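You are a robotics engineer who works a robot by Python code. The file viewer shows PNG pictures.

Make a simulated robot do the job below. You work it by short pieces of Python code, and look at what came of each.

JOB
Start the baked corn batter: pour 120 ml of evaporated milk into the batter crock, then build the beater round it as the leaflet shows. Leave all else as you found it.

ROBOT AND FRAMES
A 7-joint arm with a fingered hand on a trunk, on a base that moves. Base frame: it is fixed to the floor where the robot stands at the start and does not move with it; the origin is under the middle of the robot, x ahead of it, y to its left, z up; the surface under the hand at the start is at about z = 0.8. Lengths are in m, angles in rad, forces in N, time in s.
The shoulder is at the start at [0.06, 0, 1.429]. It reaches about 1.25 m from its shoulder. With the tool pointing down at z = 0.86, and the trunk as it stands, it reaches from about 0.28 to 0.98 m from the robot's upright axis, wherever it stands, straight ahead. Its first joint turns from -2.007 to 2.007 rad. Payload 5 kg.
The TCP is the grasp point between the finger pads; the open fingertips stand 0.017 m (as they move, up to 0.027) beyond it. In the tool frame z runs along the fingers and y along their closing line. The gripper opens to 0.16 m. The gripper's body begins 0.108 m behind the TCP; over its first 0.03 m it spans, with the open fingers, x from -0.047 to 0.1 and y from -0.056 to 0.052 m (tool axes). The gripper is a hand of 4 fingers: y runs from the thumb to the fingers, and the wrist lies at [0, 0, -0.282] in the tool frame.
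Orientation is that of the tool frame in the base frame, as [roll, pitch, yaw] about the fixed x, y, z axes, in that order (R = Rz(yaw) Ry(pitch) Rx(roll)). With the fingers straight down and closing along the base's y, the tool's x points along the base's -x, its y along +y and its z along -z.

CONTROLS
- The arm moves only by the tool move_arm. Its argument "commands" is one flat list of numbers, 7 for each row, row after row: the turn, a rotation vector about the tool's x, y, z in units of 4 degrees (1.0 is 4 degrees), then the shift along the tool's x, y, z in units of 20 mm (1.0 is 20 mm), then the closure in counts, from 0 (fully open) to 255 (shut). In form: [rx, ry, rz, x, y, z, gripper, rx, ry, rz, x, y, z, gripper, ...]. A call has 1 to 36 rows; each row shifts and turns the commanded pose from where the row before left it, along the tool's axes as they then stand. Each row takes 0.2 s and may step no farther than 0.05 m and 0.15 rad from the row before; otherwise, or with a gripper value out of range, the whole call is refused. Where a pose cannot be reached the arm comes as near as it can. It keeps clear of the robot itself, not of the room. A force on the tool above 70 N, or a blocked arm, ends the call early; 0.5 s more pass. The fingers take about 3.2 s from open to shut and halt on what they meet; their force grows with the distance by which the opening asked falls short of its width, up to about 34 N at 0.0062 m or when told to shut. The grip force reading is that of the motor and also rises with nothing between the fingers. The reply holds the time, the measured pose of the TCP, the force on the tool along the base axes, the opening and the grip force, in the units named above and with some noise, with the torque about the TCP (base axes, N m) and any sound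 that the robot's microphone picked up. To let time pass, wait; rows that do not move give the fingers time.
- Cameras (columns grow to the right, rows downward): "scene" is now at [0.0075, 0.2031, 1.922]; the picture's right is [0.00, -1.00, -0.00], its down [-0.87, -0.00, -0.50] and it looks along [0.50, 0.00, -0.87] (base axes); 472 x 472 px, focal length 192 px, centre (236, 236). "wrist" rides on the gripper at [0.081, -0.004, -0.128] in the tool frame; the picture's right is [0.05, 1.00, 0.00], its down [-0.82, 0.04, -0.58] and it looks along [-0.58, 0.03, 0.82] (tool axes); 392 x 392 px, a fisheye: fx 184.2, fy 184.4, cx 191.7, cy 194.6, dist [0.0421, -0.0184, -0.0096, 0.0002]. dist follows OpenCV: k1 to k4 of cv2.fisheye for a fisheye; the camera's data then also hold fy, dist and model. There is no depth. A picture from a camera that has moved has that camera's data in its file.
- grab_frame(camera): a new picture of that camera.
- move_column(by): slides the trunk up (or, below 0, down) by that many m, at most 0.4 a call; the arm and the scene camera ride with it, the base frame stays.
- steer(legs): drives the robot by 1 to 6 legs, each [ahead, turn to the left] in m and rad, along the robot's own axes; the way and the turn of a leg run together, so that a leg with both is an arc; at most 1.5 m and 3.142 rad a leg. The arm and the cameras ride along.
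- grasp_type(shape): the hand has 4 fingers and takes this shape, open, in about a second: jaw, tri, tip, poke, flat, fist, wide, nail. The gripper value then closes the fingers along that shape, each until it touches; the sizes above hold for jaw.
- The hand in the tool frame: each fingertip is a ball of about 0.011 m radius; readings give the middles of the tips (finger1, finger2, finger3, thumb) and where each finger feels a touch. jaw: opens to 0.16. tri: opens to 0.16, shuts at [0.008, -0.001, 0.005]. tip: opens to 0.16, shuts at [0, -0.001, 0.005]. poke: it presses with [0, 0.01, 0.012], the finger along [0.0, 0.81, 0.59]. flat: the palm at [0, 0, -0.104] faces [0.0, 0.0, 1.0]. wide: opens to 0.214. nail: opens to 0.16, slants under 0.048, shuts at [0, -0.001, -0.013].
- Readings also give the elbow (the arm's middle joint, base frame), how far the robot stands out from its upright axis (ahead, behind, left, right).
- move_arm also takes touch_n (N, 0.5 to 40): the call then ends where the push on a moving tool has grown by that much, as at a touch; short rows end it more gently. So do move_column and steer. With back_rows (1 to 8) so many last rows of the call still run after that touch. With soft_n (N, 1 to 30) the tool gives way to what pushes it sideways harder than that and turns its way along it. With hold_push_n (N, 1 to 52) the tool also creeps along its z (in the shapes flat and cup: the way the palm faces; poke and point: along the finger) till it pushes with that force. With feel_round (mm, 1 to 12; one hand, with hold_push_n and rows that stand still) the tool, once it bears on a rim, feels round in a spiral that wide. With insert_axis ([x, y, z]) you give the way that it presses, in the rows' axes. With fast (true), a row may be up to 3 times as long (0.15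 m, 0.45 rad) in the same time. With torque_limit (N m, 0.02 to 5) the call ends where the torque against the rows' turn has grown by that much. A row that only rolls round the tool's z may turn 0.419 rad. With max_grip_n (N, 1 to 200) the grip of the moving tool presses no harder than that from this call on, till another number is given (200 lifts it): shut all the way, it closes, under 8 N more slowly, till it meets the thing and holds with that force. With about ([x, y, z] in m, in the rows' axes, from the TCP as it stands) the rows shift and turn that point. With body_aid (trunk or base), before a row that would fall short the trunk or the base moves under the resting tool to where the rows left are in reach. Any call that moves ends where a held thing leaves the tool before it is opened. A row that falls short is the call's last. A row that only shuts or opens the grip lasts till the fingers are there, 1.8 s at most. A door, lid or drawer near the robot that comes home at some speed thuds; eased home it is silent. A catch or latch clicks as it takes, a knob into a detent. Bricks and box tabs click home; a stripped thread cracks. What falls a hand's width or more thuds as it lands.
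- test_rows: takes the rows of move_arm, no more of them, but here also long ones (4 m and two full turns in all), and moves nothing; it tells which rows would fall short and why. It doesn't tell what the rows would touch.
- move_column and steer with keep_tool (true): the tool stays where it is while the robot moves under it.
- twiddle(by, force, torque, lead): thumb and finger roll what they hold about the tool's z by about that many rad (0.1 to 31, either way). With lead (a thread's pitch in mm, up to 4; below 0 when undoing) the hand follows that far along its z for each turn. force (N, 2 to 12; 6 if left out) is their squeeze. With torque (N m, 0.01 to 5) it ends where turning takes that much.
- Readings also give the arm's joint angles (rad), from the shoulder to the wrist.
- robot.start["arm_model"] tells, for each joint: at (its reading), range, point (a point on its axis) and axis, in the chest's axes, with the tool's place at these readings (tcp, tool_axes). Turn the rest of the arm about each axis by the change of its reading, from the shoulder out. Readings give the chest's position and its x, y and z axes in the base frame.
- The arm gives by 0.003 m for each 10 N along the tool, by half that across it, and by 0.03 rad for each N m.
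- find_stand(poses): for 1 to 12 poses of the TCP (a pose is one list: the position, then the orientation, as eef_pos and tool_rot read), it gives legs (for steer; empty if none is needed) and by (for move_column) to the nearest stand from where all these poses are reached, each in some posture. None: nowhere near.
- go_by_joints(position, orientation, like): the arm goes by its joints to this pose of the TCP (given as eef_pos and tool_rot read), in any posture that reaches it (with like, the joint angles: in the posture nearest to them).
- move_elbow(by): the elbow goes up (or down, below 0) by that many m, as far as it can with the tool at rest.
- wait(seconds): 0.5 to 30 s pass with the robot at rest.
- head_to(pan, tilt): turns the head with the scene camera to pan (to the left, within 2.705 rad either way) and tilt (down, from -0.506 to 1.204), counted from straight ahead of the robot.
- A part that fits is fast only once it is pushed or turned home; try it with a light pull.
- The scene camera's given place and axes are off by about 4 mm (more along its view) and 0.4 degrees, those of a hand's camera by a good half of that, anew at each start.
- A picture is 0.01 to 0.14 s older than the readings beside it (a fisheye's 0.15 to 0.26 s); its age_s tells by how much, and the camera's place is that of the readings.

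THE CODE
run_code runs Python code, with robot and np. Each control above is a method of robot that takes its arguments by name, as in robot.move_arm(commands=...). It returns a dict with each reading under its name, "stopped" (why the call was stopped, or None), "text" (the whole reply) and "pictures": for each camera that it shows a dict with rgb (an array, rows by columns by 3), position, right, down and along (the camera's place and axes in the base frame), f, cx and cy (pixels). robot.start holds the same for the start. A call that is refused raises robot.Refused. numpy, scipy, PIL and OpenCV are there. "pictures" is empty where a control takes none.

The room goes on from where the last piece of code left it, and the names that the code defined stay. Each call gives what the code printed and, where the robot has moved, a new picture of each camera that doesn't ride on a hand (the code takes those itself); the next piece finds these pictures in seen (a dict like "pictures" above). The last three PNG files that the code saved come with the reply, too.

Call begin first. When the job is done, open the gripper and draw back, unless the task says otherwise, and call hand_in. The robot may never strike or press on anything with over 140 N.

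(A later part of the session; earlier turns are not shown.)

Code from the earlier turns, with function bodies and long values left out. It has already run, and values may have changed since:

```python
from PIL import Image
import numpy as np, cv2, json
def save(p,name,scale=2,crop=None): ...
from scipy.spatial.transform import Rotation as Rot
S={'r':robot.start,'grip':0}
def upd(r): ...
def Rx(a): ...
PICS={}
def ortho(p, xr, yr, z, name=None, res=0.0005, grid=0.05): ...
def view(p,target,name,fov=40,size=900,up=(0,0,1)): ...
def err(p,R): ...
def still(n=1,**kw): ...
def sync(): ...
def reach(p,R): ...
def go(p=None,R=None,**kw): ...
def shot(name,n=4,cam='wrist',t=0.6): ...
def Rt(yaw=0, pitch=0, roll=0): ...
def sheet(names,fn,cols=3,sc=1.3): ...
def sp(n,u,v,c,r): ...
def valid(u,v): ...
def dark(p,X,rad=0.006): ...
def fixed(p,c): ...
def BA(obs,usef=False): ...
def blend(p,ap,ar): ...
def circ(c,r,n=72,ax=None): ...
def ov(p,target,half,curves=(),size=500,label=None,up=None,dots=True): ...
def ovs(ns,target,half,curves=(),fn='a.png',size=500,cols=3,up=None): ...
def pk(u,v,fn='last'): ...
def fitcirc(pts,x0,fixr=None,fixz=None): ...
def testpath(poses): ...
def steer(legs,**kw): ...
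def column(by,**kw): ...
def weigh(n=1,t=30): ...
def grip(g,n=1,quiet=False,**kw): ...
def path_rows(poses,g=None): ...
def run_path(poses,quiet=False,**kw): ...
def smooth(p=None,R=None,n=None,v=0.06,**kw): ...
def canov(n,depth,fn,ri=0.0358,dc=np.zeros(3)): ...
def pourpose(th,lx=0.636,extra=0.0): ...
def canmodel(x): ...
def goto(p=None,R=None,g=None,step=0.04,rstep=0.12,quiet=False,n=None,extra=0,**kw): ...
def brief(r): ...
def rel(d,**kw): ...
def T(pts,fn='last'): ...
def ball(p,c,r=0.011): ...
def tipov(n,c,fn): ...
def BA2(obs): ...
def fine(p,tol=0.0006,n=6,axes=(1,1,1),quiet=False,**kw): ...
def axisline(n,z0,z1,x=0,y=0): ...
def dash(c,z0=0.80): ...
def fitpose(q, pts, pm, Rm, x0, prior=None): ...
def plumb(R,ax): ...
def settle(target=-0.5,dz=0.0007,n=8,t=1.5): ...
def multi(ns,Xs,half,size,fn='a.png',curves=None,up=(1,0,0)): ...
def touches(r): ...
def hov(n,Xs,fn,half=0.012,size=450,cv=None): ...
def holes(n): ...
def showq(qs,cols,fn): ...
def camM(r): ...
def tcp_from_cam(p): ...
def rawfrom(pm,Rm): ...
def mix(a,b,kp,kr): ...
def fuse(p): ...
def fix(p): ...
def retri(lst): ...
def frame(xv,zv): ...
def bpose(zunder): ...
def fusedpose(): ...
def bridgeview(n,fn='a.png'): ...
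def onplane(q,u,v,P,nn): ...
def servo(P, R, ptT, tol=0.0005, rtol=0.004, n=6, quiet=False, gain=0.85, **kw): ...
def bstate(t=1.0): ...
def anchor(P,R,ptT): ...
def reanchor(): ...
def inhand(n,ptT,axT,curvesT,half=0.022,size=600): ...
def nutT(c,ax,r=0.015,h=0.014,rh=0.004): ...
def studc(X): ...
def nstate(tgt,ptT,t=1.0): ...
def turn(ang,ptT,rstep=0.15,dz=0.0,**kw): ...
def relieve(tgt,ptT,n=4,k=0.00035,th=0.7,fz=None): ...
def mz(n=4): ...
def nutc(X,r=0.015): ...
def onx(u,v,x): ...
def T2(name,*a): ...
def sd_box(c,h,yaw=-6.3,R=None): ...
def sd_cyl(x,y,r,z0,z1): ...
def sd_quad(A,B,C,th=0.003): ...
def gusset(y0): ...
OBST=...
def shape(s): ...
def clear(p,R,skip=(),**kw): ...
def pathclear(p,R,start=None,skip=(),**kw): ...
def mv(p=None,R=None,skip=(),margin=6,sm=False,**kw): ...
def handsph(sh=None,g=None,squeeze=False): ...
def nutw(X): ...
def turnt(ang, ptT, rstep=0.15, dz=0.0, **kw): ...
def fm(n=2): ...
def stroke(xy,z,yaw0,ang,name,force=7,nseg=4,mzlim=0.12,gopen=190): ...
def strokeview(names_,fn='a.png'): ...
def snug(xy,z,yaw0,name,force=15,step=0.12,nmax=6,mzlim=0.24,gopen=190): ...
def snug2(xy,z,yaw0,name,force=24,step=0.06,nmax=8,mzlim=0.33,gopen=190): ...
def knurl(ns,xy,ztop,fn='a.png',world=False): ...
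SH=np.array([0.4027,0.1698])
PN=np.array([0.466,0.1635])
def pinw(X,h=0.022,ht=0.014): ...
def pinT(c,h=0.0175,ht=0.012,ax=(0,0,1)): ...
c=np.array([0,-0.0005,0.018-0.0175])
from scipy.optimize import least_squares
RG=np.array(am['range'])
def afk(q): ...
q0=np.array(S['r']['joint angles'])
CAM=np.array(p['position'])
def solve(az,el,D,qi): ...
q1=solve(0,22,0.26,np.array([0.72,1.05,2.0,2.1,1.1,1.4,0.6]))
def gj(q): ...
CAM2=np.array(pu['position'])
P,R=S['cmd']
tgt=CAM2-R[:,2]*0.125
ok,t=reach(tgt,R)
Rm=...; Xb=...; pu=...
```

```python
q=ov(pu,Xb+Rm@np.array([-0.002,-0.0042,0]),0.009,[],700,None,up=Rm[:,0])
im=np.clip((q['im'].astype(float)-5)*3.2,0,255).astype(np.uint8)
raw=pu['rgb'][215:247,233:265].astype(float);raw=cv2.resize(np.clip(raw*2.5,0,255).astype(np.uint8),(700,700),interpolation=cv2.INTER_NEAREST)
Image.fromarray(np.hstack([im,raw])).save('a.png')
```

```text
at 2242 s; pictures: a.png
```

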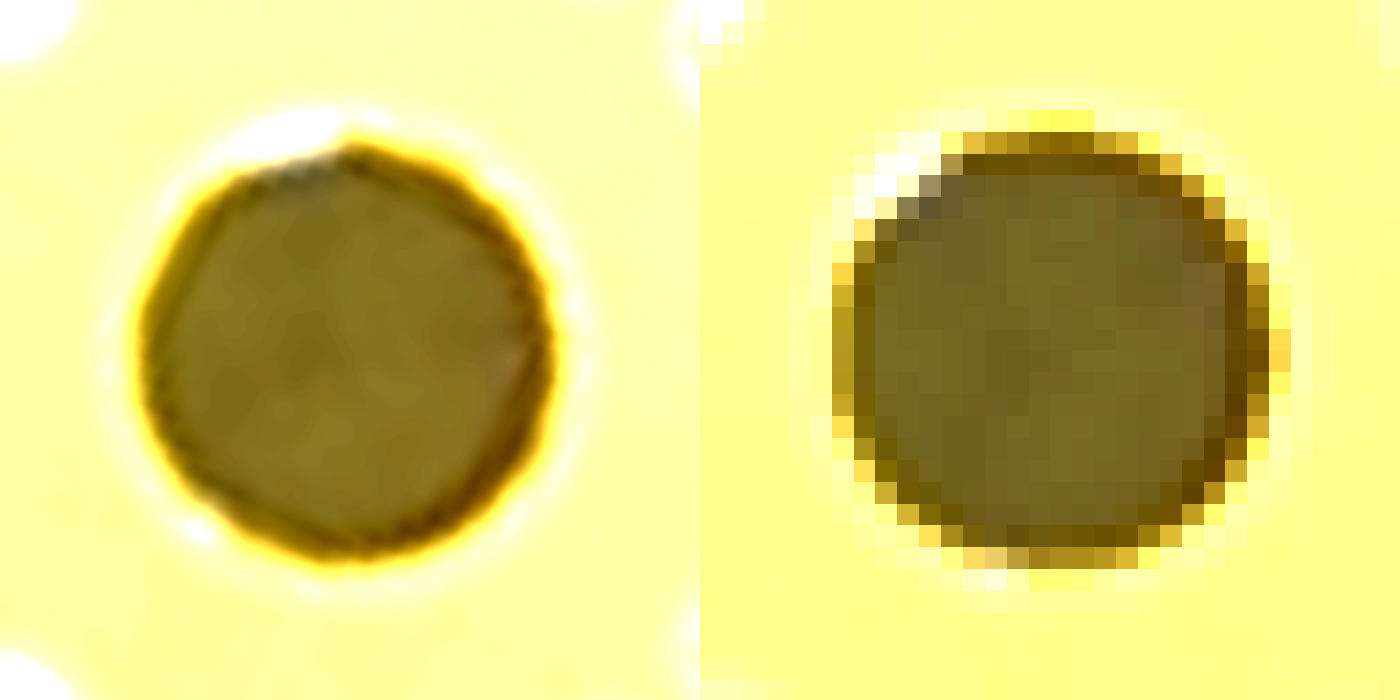

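```python
goto(P,R,step=0.02,quiet=True)
for t in (0.75,0.5,0.25,0.1):
    r=gj(q0+(q1-q0)*t)
    if r['stopped']:break
upd(robot.head_to(pan=0,tilt=1.0))
reanchor()
multi([f'k{i}' for i in range(6)],[np.r_[SH,0.975],np.r_[PN,0.98]],0.016,330,'a.png',up=(0,0,1))
for yaw in range(-280,160,20):
    print(yaw,clear(np.r_[SH,0.9845],Rt(yaw),skip=('shaft',))[:3])
```

```text
None [0.1535, 0.361, 1.5716] [0.613, 0.972, 1.344, 2.08, 0.789, 1.356, 0.6] 0.0193 ['touch: [-, [0.0002, 0.0108, 0.0044], -, [0.0001, -0.0126, 0.004]]']
None [0.26, 0.2688, 1.301] [0.527, 0.785, 0.731, 2.108, 0.641, 1.115, 0.602] 0.0193 ['touch: [-, [0.0002, 0.0105, 0.0046], -, [0.0002, -0.0109, 0.0034]]']
None [0.3182, -0.0206, 1.178] [0.438, 0.602, 0.119, 2.131, 0.489, 0.88, 0.6] 0.0192 ['touch: [-, [0.0, 0.0114, 0.005], -, [0.0, -0.0118, 0.004]]']
None [0.2953, -0.2253, 1.1966] [0.398, 0.49, -0.237, 2.149, 0.393, 0.733, 0.604] 0.0181 ['touch: [-, [-0.0001, 0.0105, 0.0062], -, [0.0009, -0.0111, 0.0045]]']
-280 [(-1, 'bridge', 'finger'), (2, 'barm', 'thumb'), (15, 'pin', 'thumb')]
-260 [(-1, 'bridge', 'finger'), (2, 'barm', 'thumb'), (17, 'pin', 'thumb')]
-240 [(-1, 'bridge', 'finger'), (2, 'barm', 'thumb'), (24, 'pin', 'thumb')]
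-220 [(-1, 'bridge', 'finger'), (2, 'nutR', 'idle'), (3, 'barm', 'thumb')]
-200 [(-11, 'nutR', 'idle'), (-1, 'bridge', 'finger'), (6, 'barm', 'thumb')]
-180 [(-5, 'nutR', 'idle'), (-1, 'bridge', 'finger'), (8, 'barm', 'finger')]
-160 [(-10, 'nutR', 'idle'), (-1, 'bridge', 'finger'), (4, 'barm', 'finger')]
-140 [(-1, 'bridge', 'finger'), (1, 'barm', 'finger'), (19, 'nutR', 'idle')]
-120 [(-1, 'bridge', 'finger'), (1, 'barm', 'finger'), (15, 'pin', 'idle')]
-100 [(-1, 'bridge', 'finger'), (1, 'barm', 'finger'), (15, 'pin', 'finger')]
-80 [(-1, 'bridge', 'finger'), (1, 'barm', 'finger'), (14, 'pin', 'idle')]
-60 [(-1, 'bridge', 'finger'), (1, 'barm', 'finger'), (21, 'pin', 'idle')]
-40 [(-1, 'bridge', 'finger'), (2, 'nutL', 'idle'), (3, 'barm', 'finger')]
-20 [(-11, 'nutL', 'idle'), (-8, 'postL', 'idle'), (-1, 'bridge', 'finger')]
0 [(-5, 'nutL', 'idle'), (-1, 'bridge', 'finger'), (3, 'postL', 'idle')]
20 [(-10, 'nutL', 'idle'), (-3, 'postL', 'idle'), (-1, 'bridge', 'finger')]
40 [(-1, 'bridge', 'finger'), (2, 'barm', 'thumb'), (19, 'nutL', 'idle')]
60 [(-1, 'bridge', 'finger'), (2, 'barm', 'thumb'), (20, 'pin', 'thumb')]
80 [(-1, 'bridge', 'finger'), (2, 'barm', 'thumb'), (15, 'pin', 'thumb')]
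100 [(-1, 'bridge', 'finger'), (2, 'barm', 'thumb'), (17, 'pin', 'thumb')]
120 [(-1, 'bridge', 'finger'), (2, 'barm', 'thumb'), (24, 'pin', 'thumb')]
140 [(-1, 'bridge', 'finger'), (2, 'nutR', 'idle'), (3, 'barm', 'thumb')]
at 2255 s; pictures: scene, a.png
```

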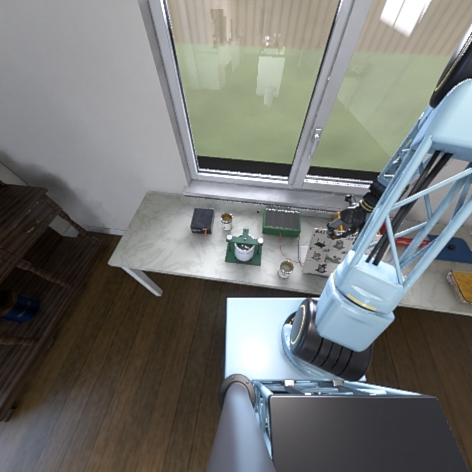

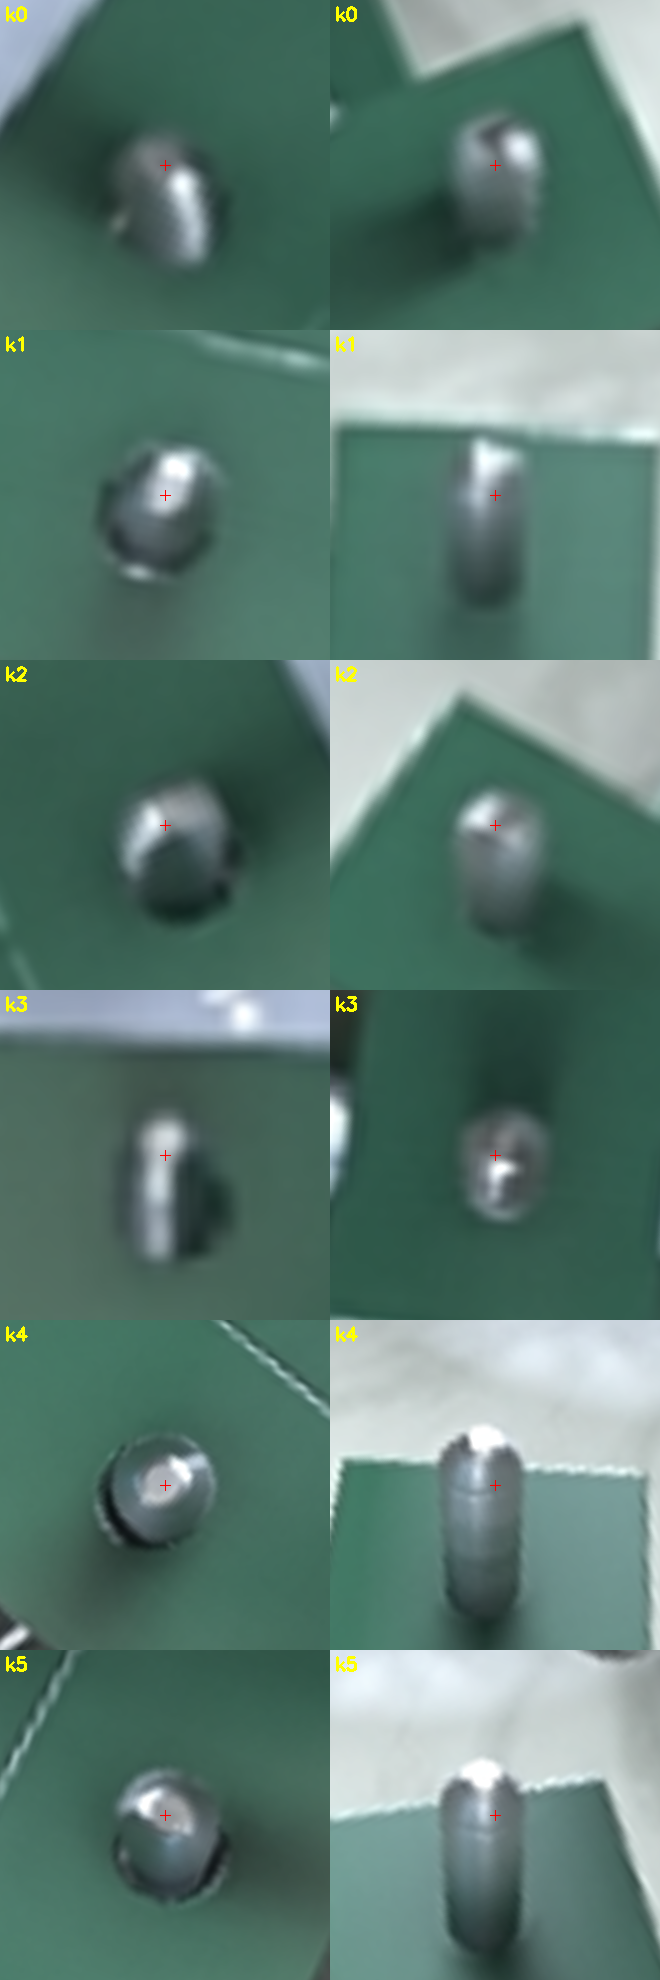

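```python
XS=T([(160,152),(174,472),(190,800),(162,1135),(163,1483),(160,1812)],'a.png')
XP=T([(502,135),(490,452),(497,812),(503,1180),(482,1440),(481,1775)],'a.png')
XS0=T([(168,215),(156,520),(182,868),(170,1215),(155,1492),(170,1845)],'a.png')
XP0=T([(498,210),(486,572),(500,902),(503,1148),(484,1583),(483,1915)],'a.png')
print(np.linalg.norm((XS-XP)[:2]))
Rs=Rt(-95)
mv([0.36,0.05,1.15],Rs,sm=True)
mv(np.r_[XS[:2],1.03],Rs,sm=True)
shot('q12',6);showq([inhand(n,c+[0,0,0.005],0,pinT(c),0.025,500) for n in ['q10','q12']],2,'b.png')
print(S['r']['gripper_width'],touches(S['r']),S['r']['fingertips'])
```

```text
[0.4026 0.1697 0.9799] [ 6.9 19.  24.9  5.2  1.9  8.9]
[0.4675 0.1643 0.9845] [ 3.2  7.7 20.7 15.8  4.7  1.6]
[0.4021 0.1705 0.9602] [ 8.1  1.5 10.5  1.9  5.5  2. ]
[0.4647 0.1646 0.9654] [19.3  1.6 10.4 16.7  1.4  5.6]
0.06519792677509431
0.0181 ['touch: [-, [0.0005, 0.0111, 0.0059], -, [0.0, -0.012, 0.0045]]'] [[0.0298, 0.095, 0.0049], [-0.0002, 0.019, 0.0067], [-0.0302, 0.094, 0.0038], [-0.0003, -0.0206, 0.0034]]
at 2264 s; pictures: scene, b.png
```

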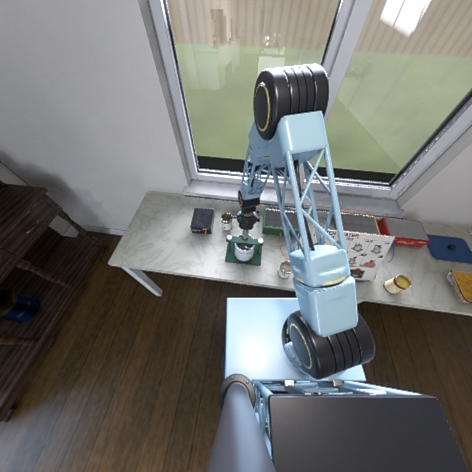

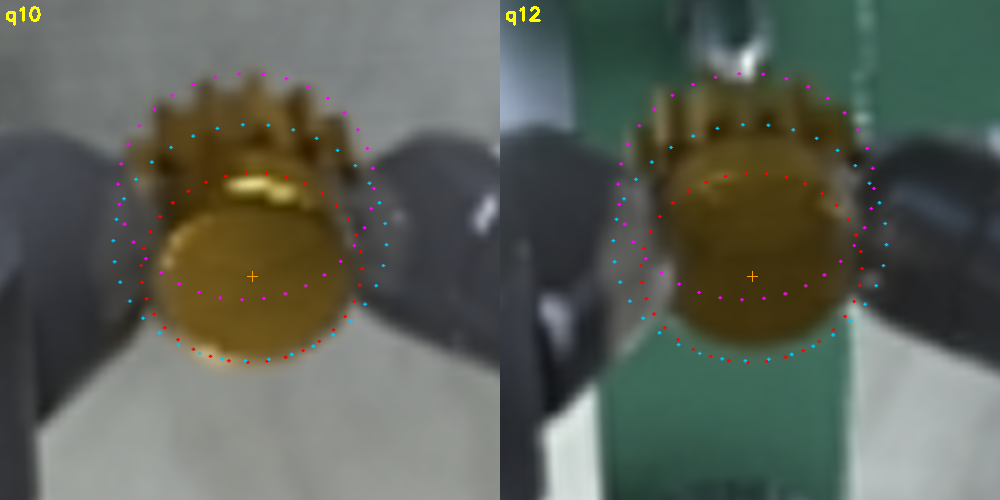

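```python
mv([0.50,0.20,1.05],Rt(-95),sm=True);shot('q13',10)
mv([0.50,0.20,1.05],Rt(-185),sm=True);shot('q14',10)
qs=[inhand(n,c+[0,0,0.008],0,pinT(c)[:0],0.02,500) for n in ['q10','q11','q12','q13','q14']]
for q in qs: q['im']=np.clip(q['im'].astype(float)*1.7,0,255).astype(np.uint8)
qs.append(inhand('q14',c+[0,0,0.008],0,pinT(c),0.02,500))
showq(qs,3,'a.png');print(S['r']['gripper_width'],touches(S['r']))
```

```text
0.0181 ['touch: [-, [0.0015, 0.0108, 0.0064], -, [0.0001, -0.0108, 0.0039]]']
at 2273 s; pictures: scene, a.png
```

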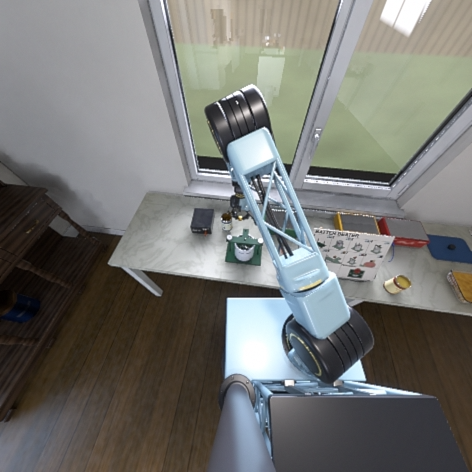

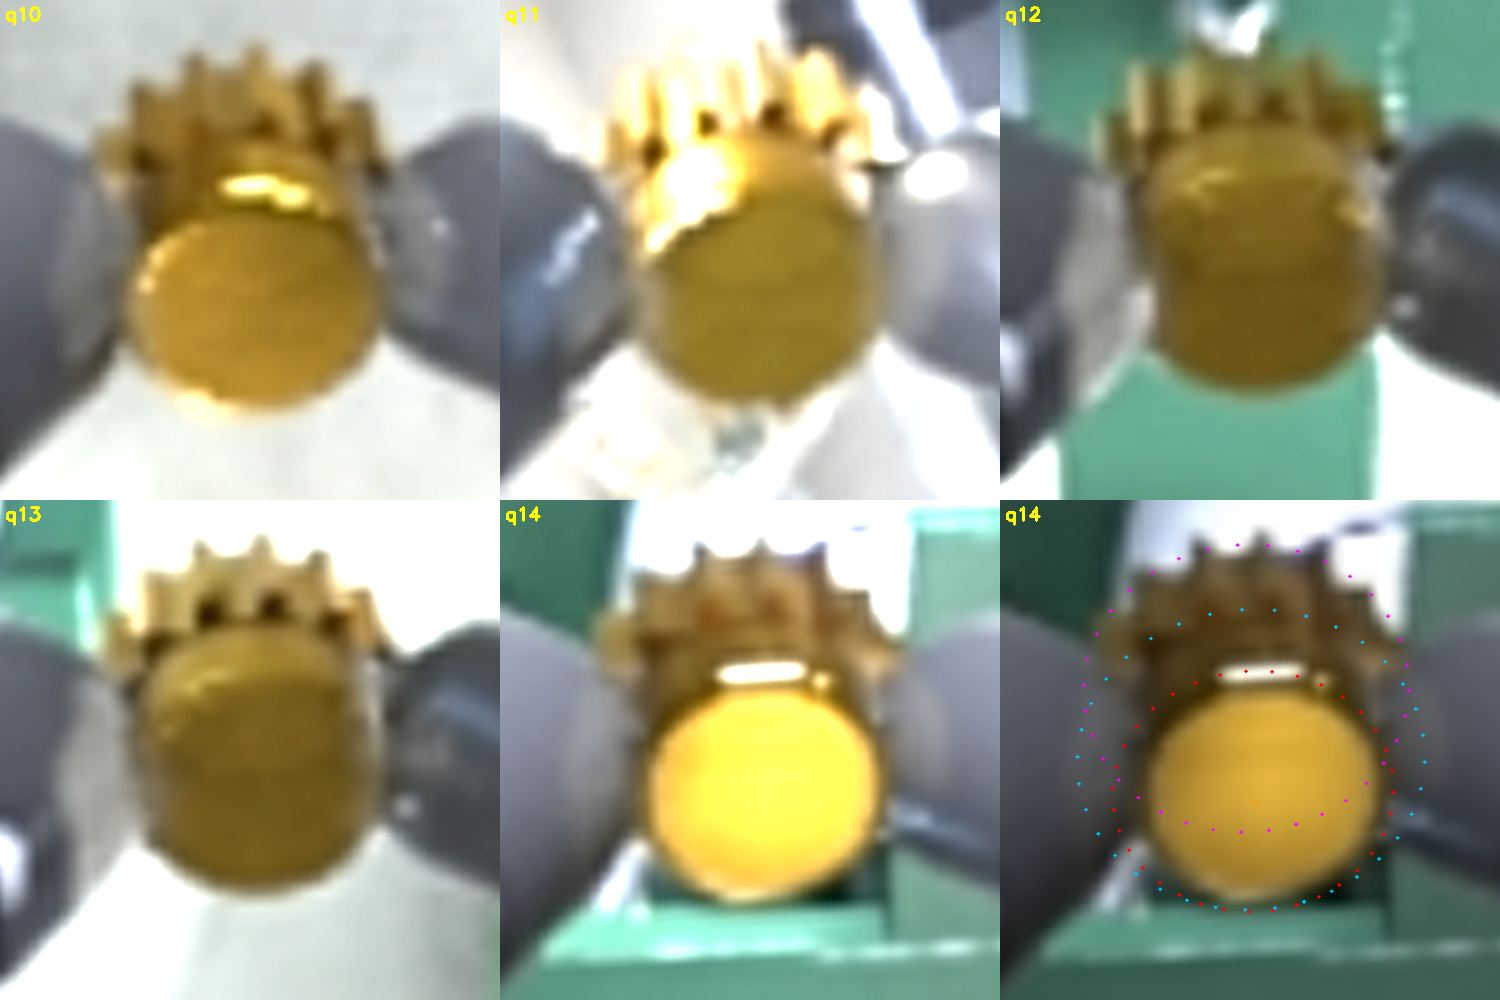

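```python
PB=np.array([0.0,-0.0002,0.0195])
SH=np.array([0.4026,0.1698])
mv(np.r_[SH,1.04],Rs,sm=True)
servo(np.r_[SH,1.012],Rs,PB,tol=0.0006,rtol=0.006,n=4)
shot('q15',8)
ovs(['q15'],np.r_[SH,0.99],0.03,[circ(np.r_[SH,0.98],0.002,24),circ(np.r_[SH,0.965],0.0057,36),circ(np.r_[SH,1.012],0.0137,48)],'a.png',800,1,up=(0,0,1))
```

```text
servo [ 0.  -0.1  9.1] [ 3.2  0.7 -7.4]
  servo [ 0.8 -0.3  0.8] [ 2.5 -0.5  1.5]
  servo [ 0.7 -0.2  0.8] [ 2.5 -0.4  1.5]
  servo [ 0.3 -0.4  0.2] [2.  0.3 1.9]
at 2284 s; pictures: scene, a.png
```

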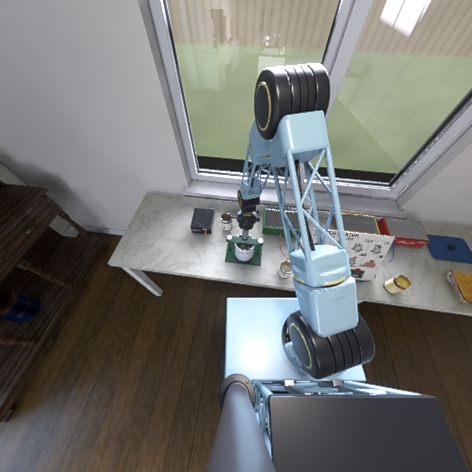

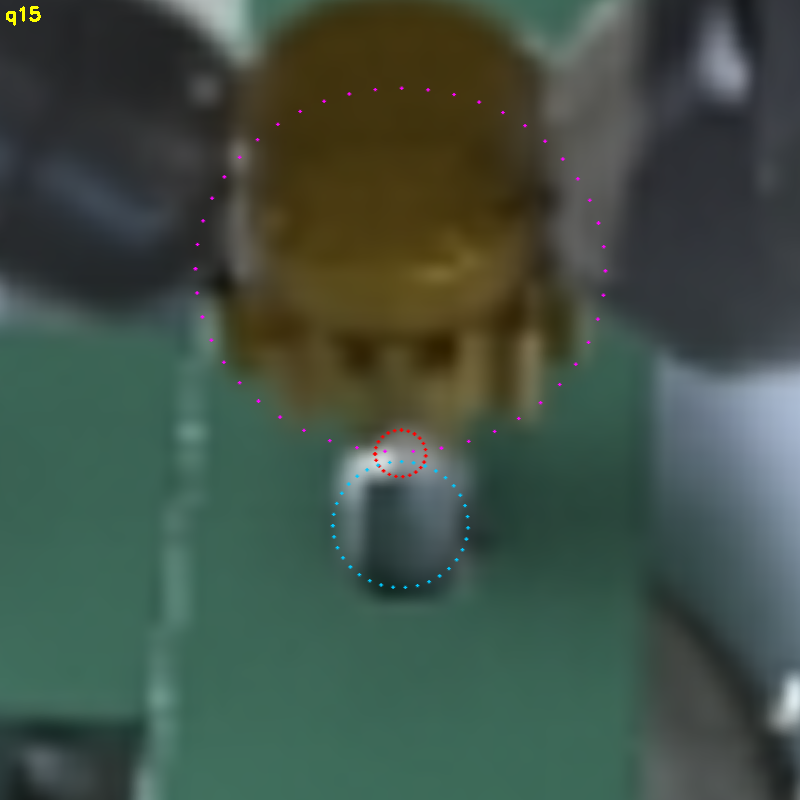

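```python
SH=np.array([0.4025,0.1702])
goto(np.r_[SH,0.988]-Rs@PB+(S['cmd'][0]+S['cmd'][1]@PB-np.r_[0.4026,0.1698,1.012]),step=0.008,quiet=True,touch_n=4)
servo(np.r_[SH,0.984],Rs,PB,tol=0.0005,rtol=0.006,n=4,touch_n=4)
for i in range(14):
    rel([0,0,-0.0015],quiet=True,touch_n=5)
    r,e=nstate(np.r_[SH,0.965],PB)
    if np.linalg.norm(r['mean force'])>2.5 or e[2]<0.001:break
shot('q16',6);showq([inhand(n,c+[0,0,0.008],0,pinT(c+[0,0,0.0015]),0.025,600) for n in ['q15','q16']],2,'a.png')
```

```text
servo [-0.4  0.3  3.5] [ 2.3 -0.1  1.6]
  servo [-1.6 -1.1 -0.1] [1.8 0.2 1.2]
  servo [1.  0.7 0.5] [ 3.3 -0.   1.2]
  servo [2.5 0.7 0.1] [ 2.6 -0.3  2.9]
  servo [-1.7 -0.5  0.1] [2.2 0.6 1.8]
[-3.1 -0.6 16.7] [-0.01, -0.04, -0.53] [-0.01, 0.01, 0.0] 0.0181 12.8 ['touch: [-, [-0.0002, 0.011, 0.006], -, [-0.0003, -0.0113, 0.0035]]']
[-1.2 -0.7 16.3] [0.25, -0.16, -0.09] [0.02, 0.02, -0.05] 0.0181 12.9 ['touch: [-, [0.0006, 0.0115, 0.0056], -, [-0.0002, -0.0112, 0.0036]]']
[-2.2 -1.2 15.1] [0.52, -0.18, 0.11] [-0.03, -0.02, 0.0] 0.018 12.7 ['touch: [-, [-0.0006, 0.0119, 0.0068], -, [0.0005, -0.0109, 0.0039]]']
[-2.4  0.2 12.6] [1.28, -0.13, 1.18] [0.0, -0.02, 0.0] 0.018 13.0 ['touch: [-, [0.0006, 0.0117, 0.0056], -, [-0.0003, -0.0113, 0.0046]]']
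[-1.8 -0.6 11.3] [0.5, -0.39, 0.56] [0.05, -0.06, 0.01] 0.018 12.7 ['touch: [-, [0.0005, 0.0121, 0.0057], -, [-0.0001, -0.0105, 0.0039]]']
[-1.3 -0.5  8.6] [0.51, -0.17, -0.53] [-0.02, 0.03, 0.01] 0.018 13.0 ['touch: [-, [-0.0005, 0.0122, 0.0053], -, [0.0006, -0.011, 0.0046]]']
[-1.2 -0.2  7.5] [0.35, -0.41, -0.45] [-0.02, 0.0, 0.0] 0.018 13.7 ['touch: [-, [0.0003, 0.0125, 0.006], -, [0.0003, -0.011, 0.0038]]']
[-0.2 -0.2  6.6] [0.41, -0.25, -0.25] [0.0, 0.03, -0.01] 0.018 12.7 ['touch: [-, [0.0, 0.0126, 0.0058], -, [0.0003, -0.0105, 0.0041]]']
[-1.4 -0.2  4.6] [-0.15, -0.37, -0.43] [-0.01, 0.0, 0.06] 0.018 13.2 ['touch: [-, [-0.0004, 0.0114, 0.0056], -, [0.0003, -0.0108, 0.0041]]']
[-1.3  0.3  3. ] [-0.46, -0.59, -0.29] [-0.01, -0.02, -0.03] 0.018 13.3 ['touch: [-, [-0.0005, 0.0129, 0.0059], -, [0.0002, -0.0115, 0.0034]]']
[-0.2  0.7  1.2] [-0.09, -0.74, -0.42] [0.0, -0.01, -0.02] 0.018 12.6 ['touch: [-, [-0.0006, 0.0121, 0.0056], -, [0.0006, -0.0107, 0.004]]']
[-1.1 -1.2  1.7] [-0.12, -0.4, -0.28] [-0.01, -0.01, 0.03] 0.018 13.2 ['touch: [-, [0.0001, 0.0128, 0.0054], -, [0.0004, -0.011, 0.0038]]']
[-0.7  0.2 -0.1] [-0.22, -1.13, 0.85] [-0.04, -0.01, 0.01] 0.018 12.9 ['touch: [-, [0.0004, 0.0117, 0.0055], -, [0.0001, -0.0115, 0.0038]]']
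at 2311 s; pictures: scene, a.png
```

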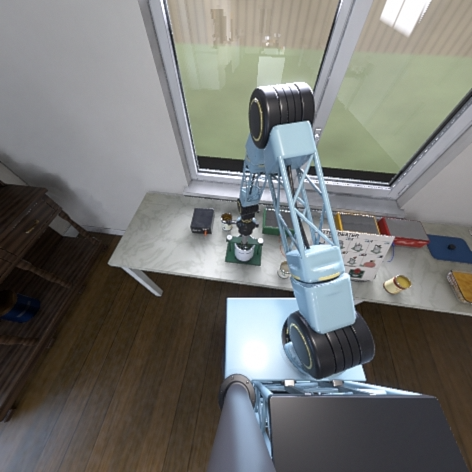

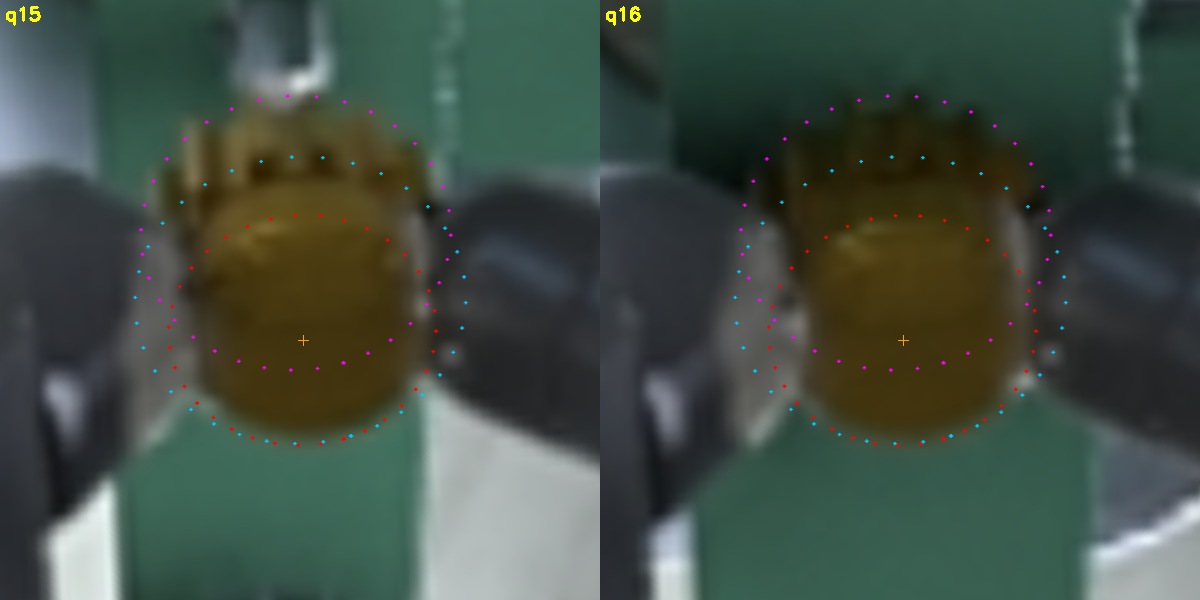

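```python
def snd(r): 
    s=[l for l in r['text'].split('\n') if any(k in l.lower() for k in('sound','click','hear','thud','crack'))]
    if s: print('   SOUND',s)
for i in range(8):
    r=rel([0,0,-0.0008],quiet=True);snd(r)
    r,e=nstate(np.r_[SH,0.965],PB);snd(r)
    if r['mean force'][2]>7:break
shot('q17',6);showq([inhand(n,c+[0,0,0.008],0,pinT(c+[0,0,0.0015]),0.025,600) for n in ['q16','q17']],2,'a.png')
```

```text
   SOUND ['heard: snap']
[-0.6 -0.   0. ] [-0.3, -1.5, 3.43] [-0.03, 0.01, -0.01] 0.018 12.9 ['touch: [-, [0.0004, 0.0119, 0.0058], -, [-0.0001, -0.0113, 0.0043]]']
[-0.5  0.4 -0.1] [-0.34, -1.82, 5.55] [-0.04, -0.04, -0.01] 0.0181 13.0 ['touch: [-, [-0.0001, 0.011, 0.0071], -, [0.0002, -0.0106, 0.0039]]']
[-0.8  0.  -0.4] [-1.17, -1.31, 6.1] [-0.02, -0.01, 0.0] 0.0182 12.6 ['touch: [-, [0.0002, 0.0106, 0.0059], -, [-0.0003, -0.0112, 0.0034]]']
[-1.2  0.  -0.8] [-0.78, -0.05, 8.55] [-0.01, -0.08, -0.04] 0.0182 13.0 ['touch: [-, [-0.0002, 0.0111, 0.0053], -, [-0.0002, -0.0114, 0.0039]]']
at 2318 s; pictures: scene, a.png
```

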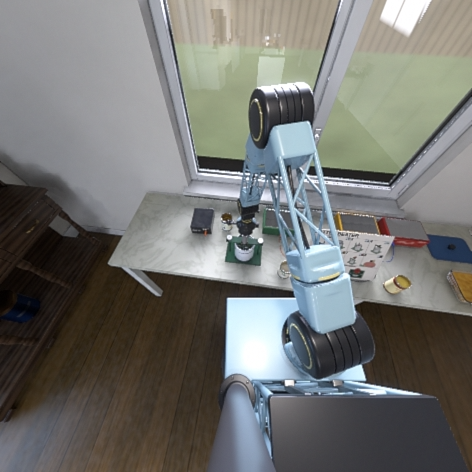

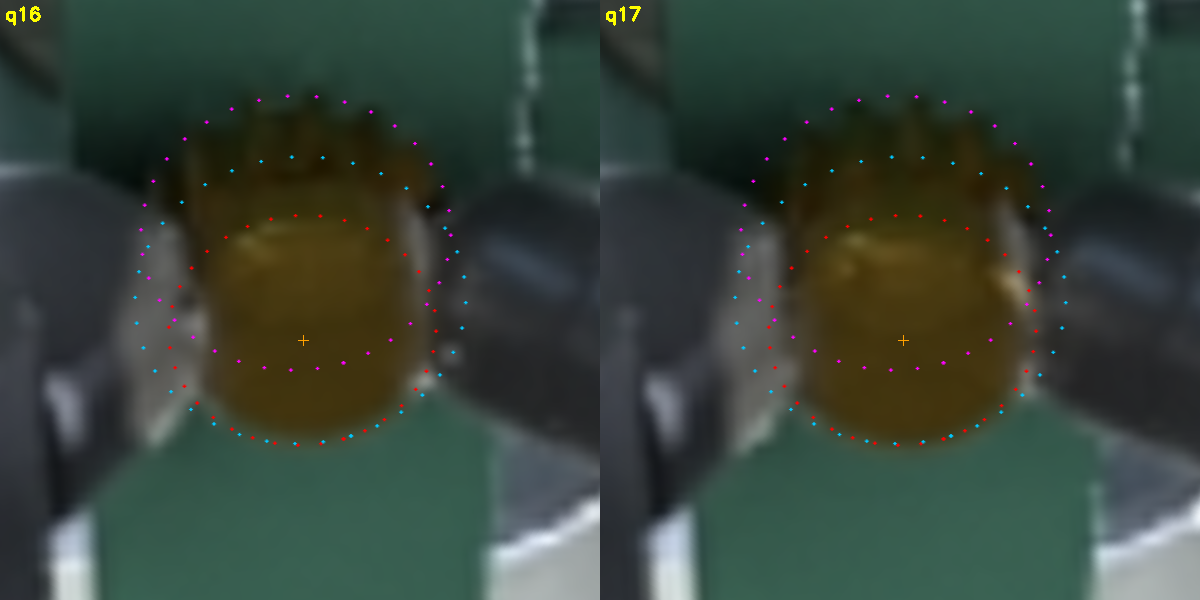

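```python
for i in range(5):
    r=rel([0,0,0.0015],quiet=True,touch_n=5);snd(r)
    r,e=nstate(np.r_[SH,0.965],PB,t=2);snd(r)
    if r['mean force'][2]<-2.5:break
weigh(1,10)
```

```text
[-1.4 -0.3 -0.5] [0.86, 0.83, 6.17] [-0.03, -0.07, -0.03] 0.0182 12.4 ['touch: [-, [0.0005, 0.0107, 0.0062], -, [0.0004, -0.0117, 0.0034]]']
[-1.3 -0.1 -0. ] [0.42, -0.06, 1.82] [0.01, -0.05, 0.0] 0.0182 13.2 ['touch: [-, [-0.0005, 0.0106, 0.006], -, [0.0, -0.0109, 0.004]]']
[-1.  -0.5 -0.2] [0.15, -0.2, -0.97] [-0.01, -0.08, -0.03] 0.0177 13.0 ['touch: [-, [-0.0007, 0.012, 0.0067], -, [-0.0009, -0.0103, 0.0046]]']
[-0.9  0.7  2.2] [0.09, -0.16, -2.32] [0.0, -0.04, 0.0] 0.0179 13.1 ['touch: [-, [0.0001, 0.0109, 0.0059], -, [-0.0006, -0.011, 0.0037]]']
[-0.4 -1.9  3.8] [0.18, 0.11, -2.19] [0.0, -0.03, -0.03] 0.0179 13.5 ['touch: [-, [-0.0002, 0.0123, 0.0059], -, [-0.0001, -0.0115, 0.0041]]']
mean force [[0.14, 0.01, -2.32]]
at 2340 s; pictures: scene
```

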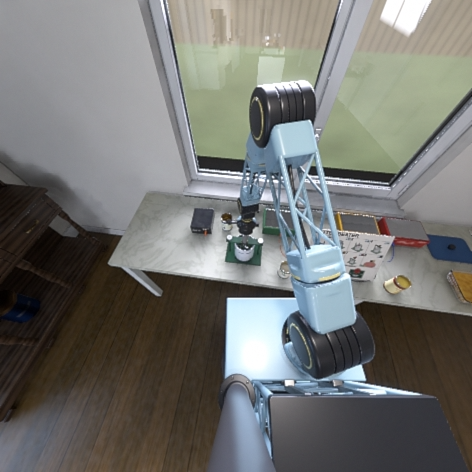

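```python
for i in range(6):
    r=rel([0,0,-0.0012],quiet=True,touch_n=6);snd(r)
    r,e=nstate(np.r_[SH,0.965],PB,t=1);snd(r)
    if r['mean force'][2]>0.8:break
r=grip(205,2,quiet=True);snd(r);r=grip(190,2,quiet=True);snd(r)
r=rel([0,0,0.05],quiet=True,step=0.01,touch_n=4);snd(r)
OBST['shaft']=sd_cyl(0.4025,0.1700,0.014,0.96,0.984)
OBST['pin']=sd_cyl(0.4662,0.1643,0.004,0.95,0.986)
shot('q18',8)
mv([0.42,0.17,1.03],Rt(-185),rstep=0.14);shot('q19',8)
ovs(['q18','q19'],np.r_[SH,0.975],0.03,pinT(np.r_[SH,0.983],ax=(0,0,-1)),'a.png',600,2,up=(0,0,1))
```

```text
[-0.9 -0.9  2.9] [0.29, 0.11, -2.18] [-0.03, -0.07, -0.01] 0.0179 12.6 ['touch: [-, [0.0, 0.0127, 0.007], -, [0.0004, -0.0116, 0.0039]]']
[-0.3 -1.   1.3] [0.21, -0.11, -0.85] [-0.01, -0.05, 0.02] 0.0185 13.6 ['touch: [-, [0.0006, 0.0121, 0.0062], -, [0.0, -0.0111, 0.0035]]']
[-0.3 -1.   0.8] [-0.34, -0.46, 2.14] [-0.02, -0.05, -0.02] 0.0188 12.9 ['touch: [-, [0.0, 0.0121, 0.006], -, [-0.0002, -0.0117, 0.0036]]']
at 2354 s; pictures: scene, a.png
```

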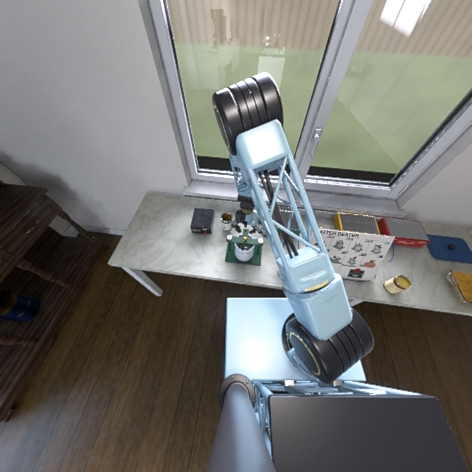

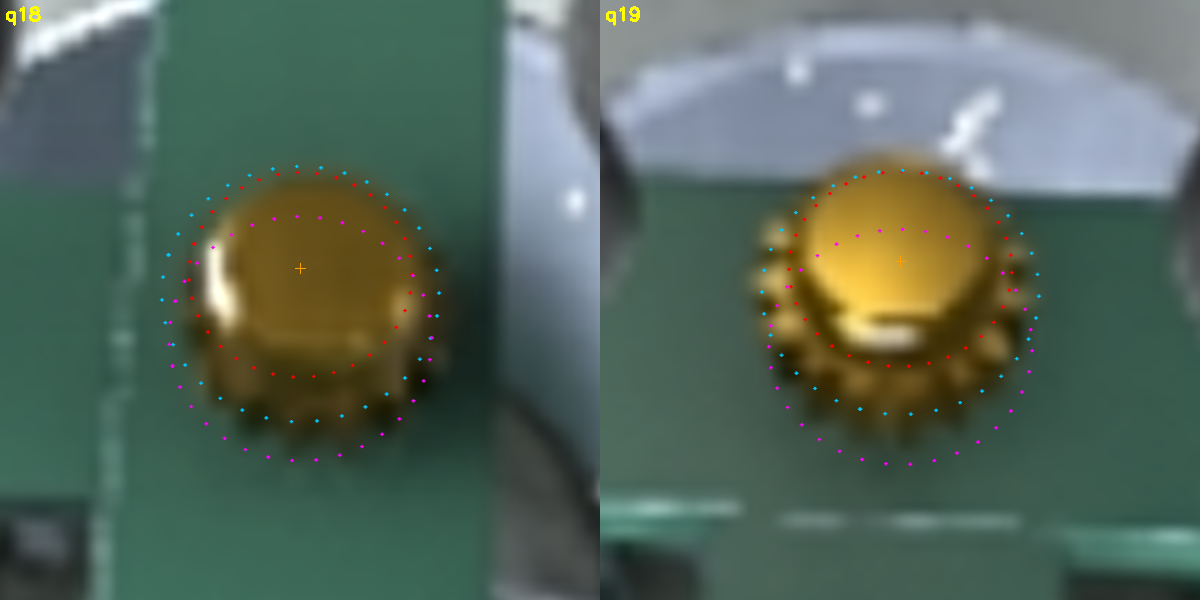

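```python
grip(150,4,quiet=True)
mv([0.50,0.10,1.12],Rt(-120),sm=True)
mv([0.58,-0.20,1.14],Rt(-100),sm=True)
mv([0.58,-0.36,1.0],Rt(-100),sm=True)
mv([0.57,-0.385,0.90],Rt(-100),sm=True);shot('r0',8)
mv([0.565,-0.355,0.90],Rt(-180),rstep=0.14);shot('r1',8)
mv([0.565,-0.33,0.90],Rt(-260),rstep=0.14);shot('r2',8)
mv([0.57,-0.355,0.90],Rt(-180),rstep=0.14)
sheet(['r0','r1','r2'],'b.png',3,1.3)
ovs(['r0','r1','r2'],[0.555,-0.352,0.815],0.07,[],'a.png',640,3,up=(1,0,0))
```

```text
at 2380 s; pictures: scene, b.png, a.png
```

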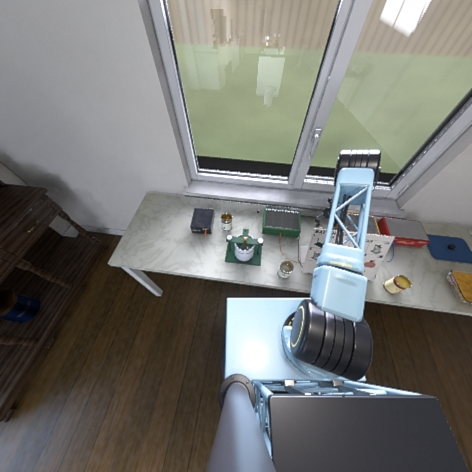

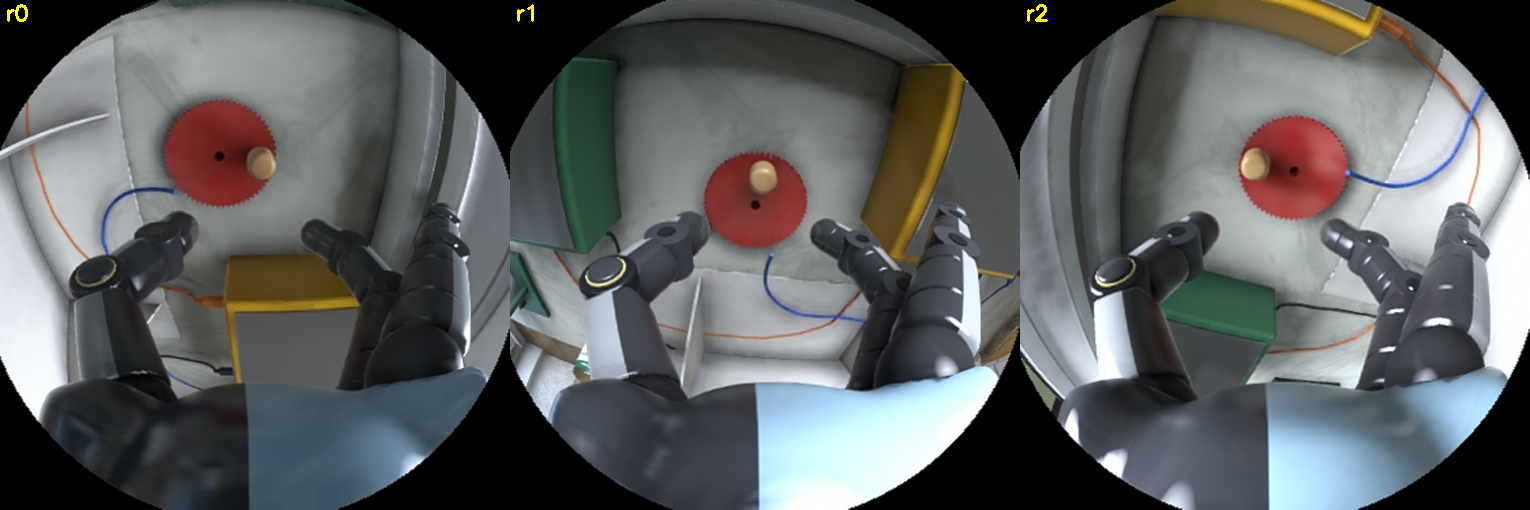

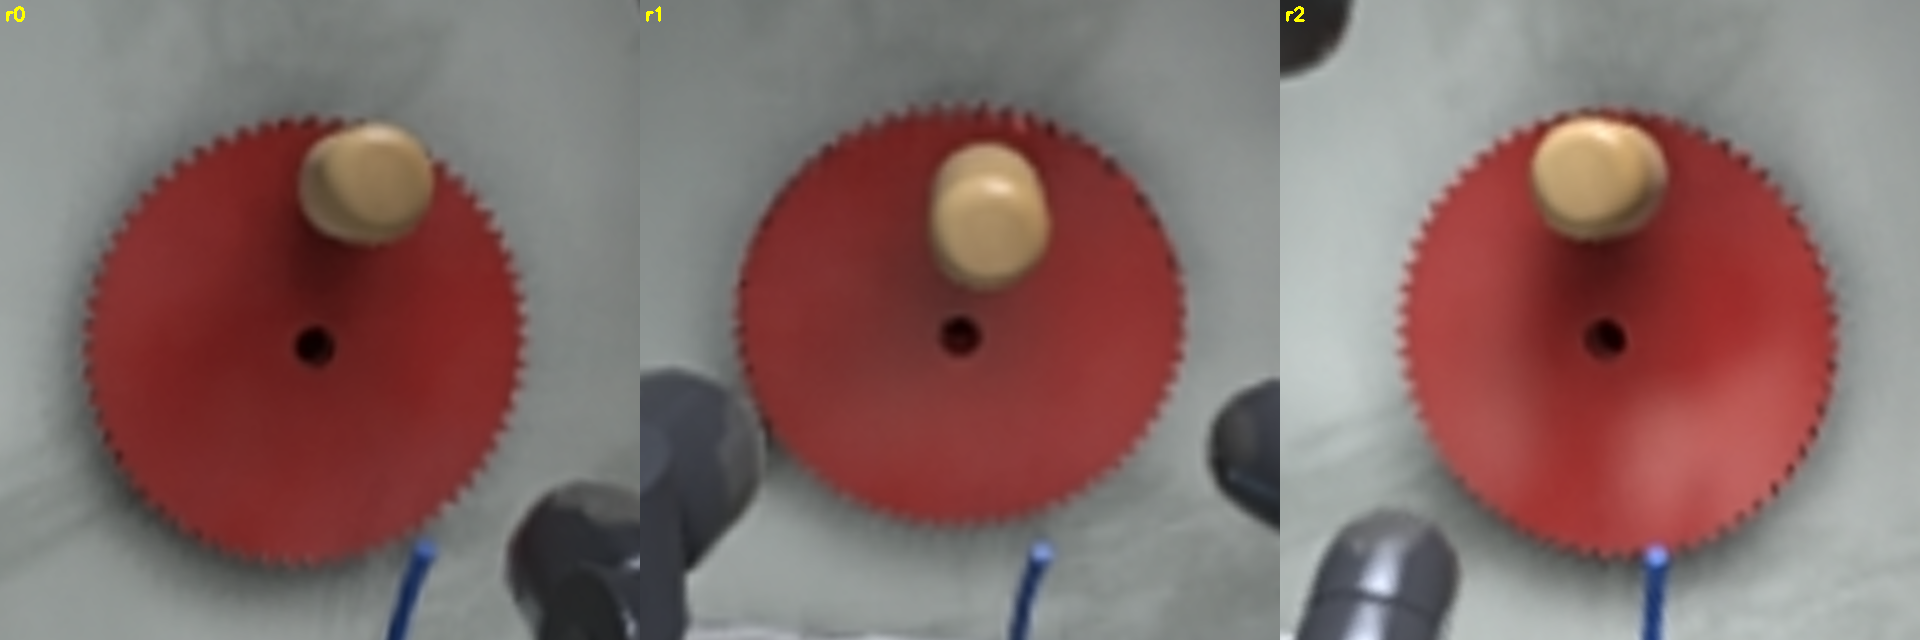

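```python
GH=T([(314,346),(960,336),(1605,338)],'a.png')
GK=T([(382,175),(991,232),(1583,172)],'a.png')
CE=T([(425,550),(1041,552),(1657,553)],'a.png')
print(np.linalg.norm((GK-GH)[:2]),np.degrees(np.arctan2(*(GK-GH)[[1,0]])))
def gearw(H,K,R=0.0515,th=0.010,rk=0.0115):
    return [circ(H,R,72),circ(H,0.0045,20),circ(K-[0,0,0.003],rk,30),circ(np.r_[K[:2],H[2]+0.008],rk,30),circ(H-[0,0,th],R,72)]
ovs(['r0','r1','r2'],[0.555,-0.352,0.815],0.07,gearw(GH,GK),'a.png',640,3,up=(1,0,0))
```

```text
[ 0.5493 -0.3518  0.8101] [3.3 1.3 4.2]
[ 0.5861 -0.3573  0.848 ] [3.3 2.  4.4]
[ 0.5107 -0.3694  0.8378] [4.7 1.2 6.1]
0.037191171893920495 -8.415692320371805
at 2380 s; pictures: a.png
```

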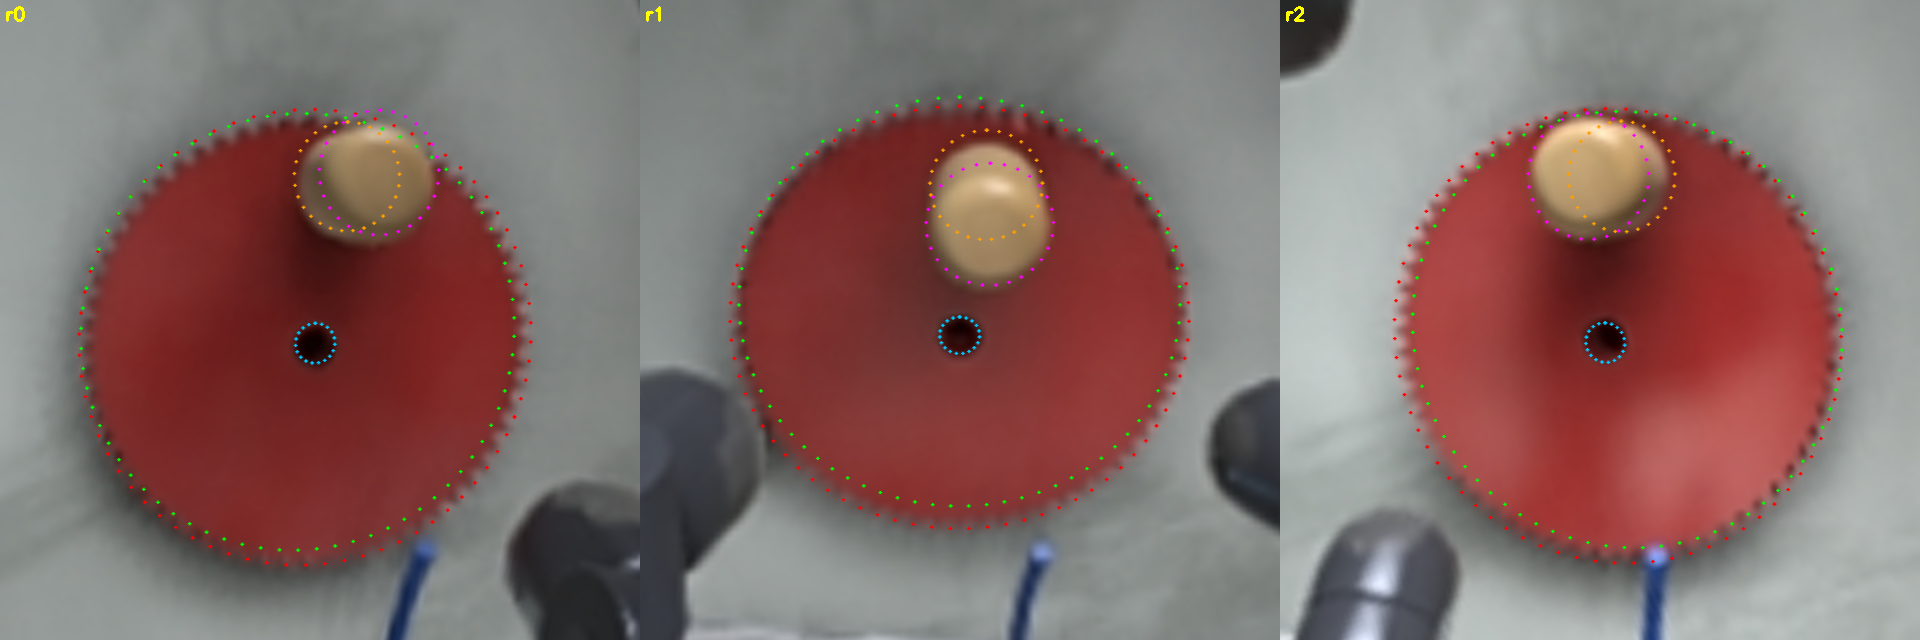

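```python
GK=np.array([0.5853,-0.3572,0.848])
for yaw in (-98.4,-278.4):
    print(yaw,clear(np.r_[GK[:2],0.838],Rt(yaw),sh='tip',g=190,squeeze=True)[:3])
ims=[ortho(PICS[n],(0.60,0.85),(-0.48,-0.22),0.80,None,0.0005) for n in ['r0','r1','r2']]
Image.fromarray(np.hstack(ims)).save('a.png')
view(PICS['r1'],[0.78,-0.3,0.82],'b.png',70,800)
```

```text
-98.4 [(13, 'sill', 'idle'), (64, 'gus1', 'thumb'), (65, 'yellow', 'idle')]
-278.4 [(11, 'gus1', 'idle'), (69, 'sill', 'thumb'), (74, 'yellow', 'cam')]
at 2380 s; pictures: a.png, b.png
```

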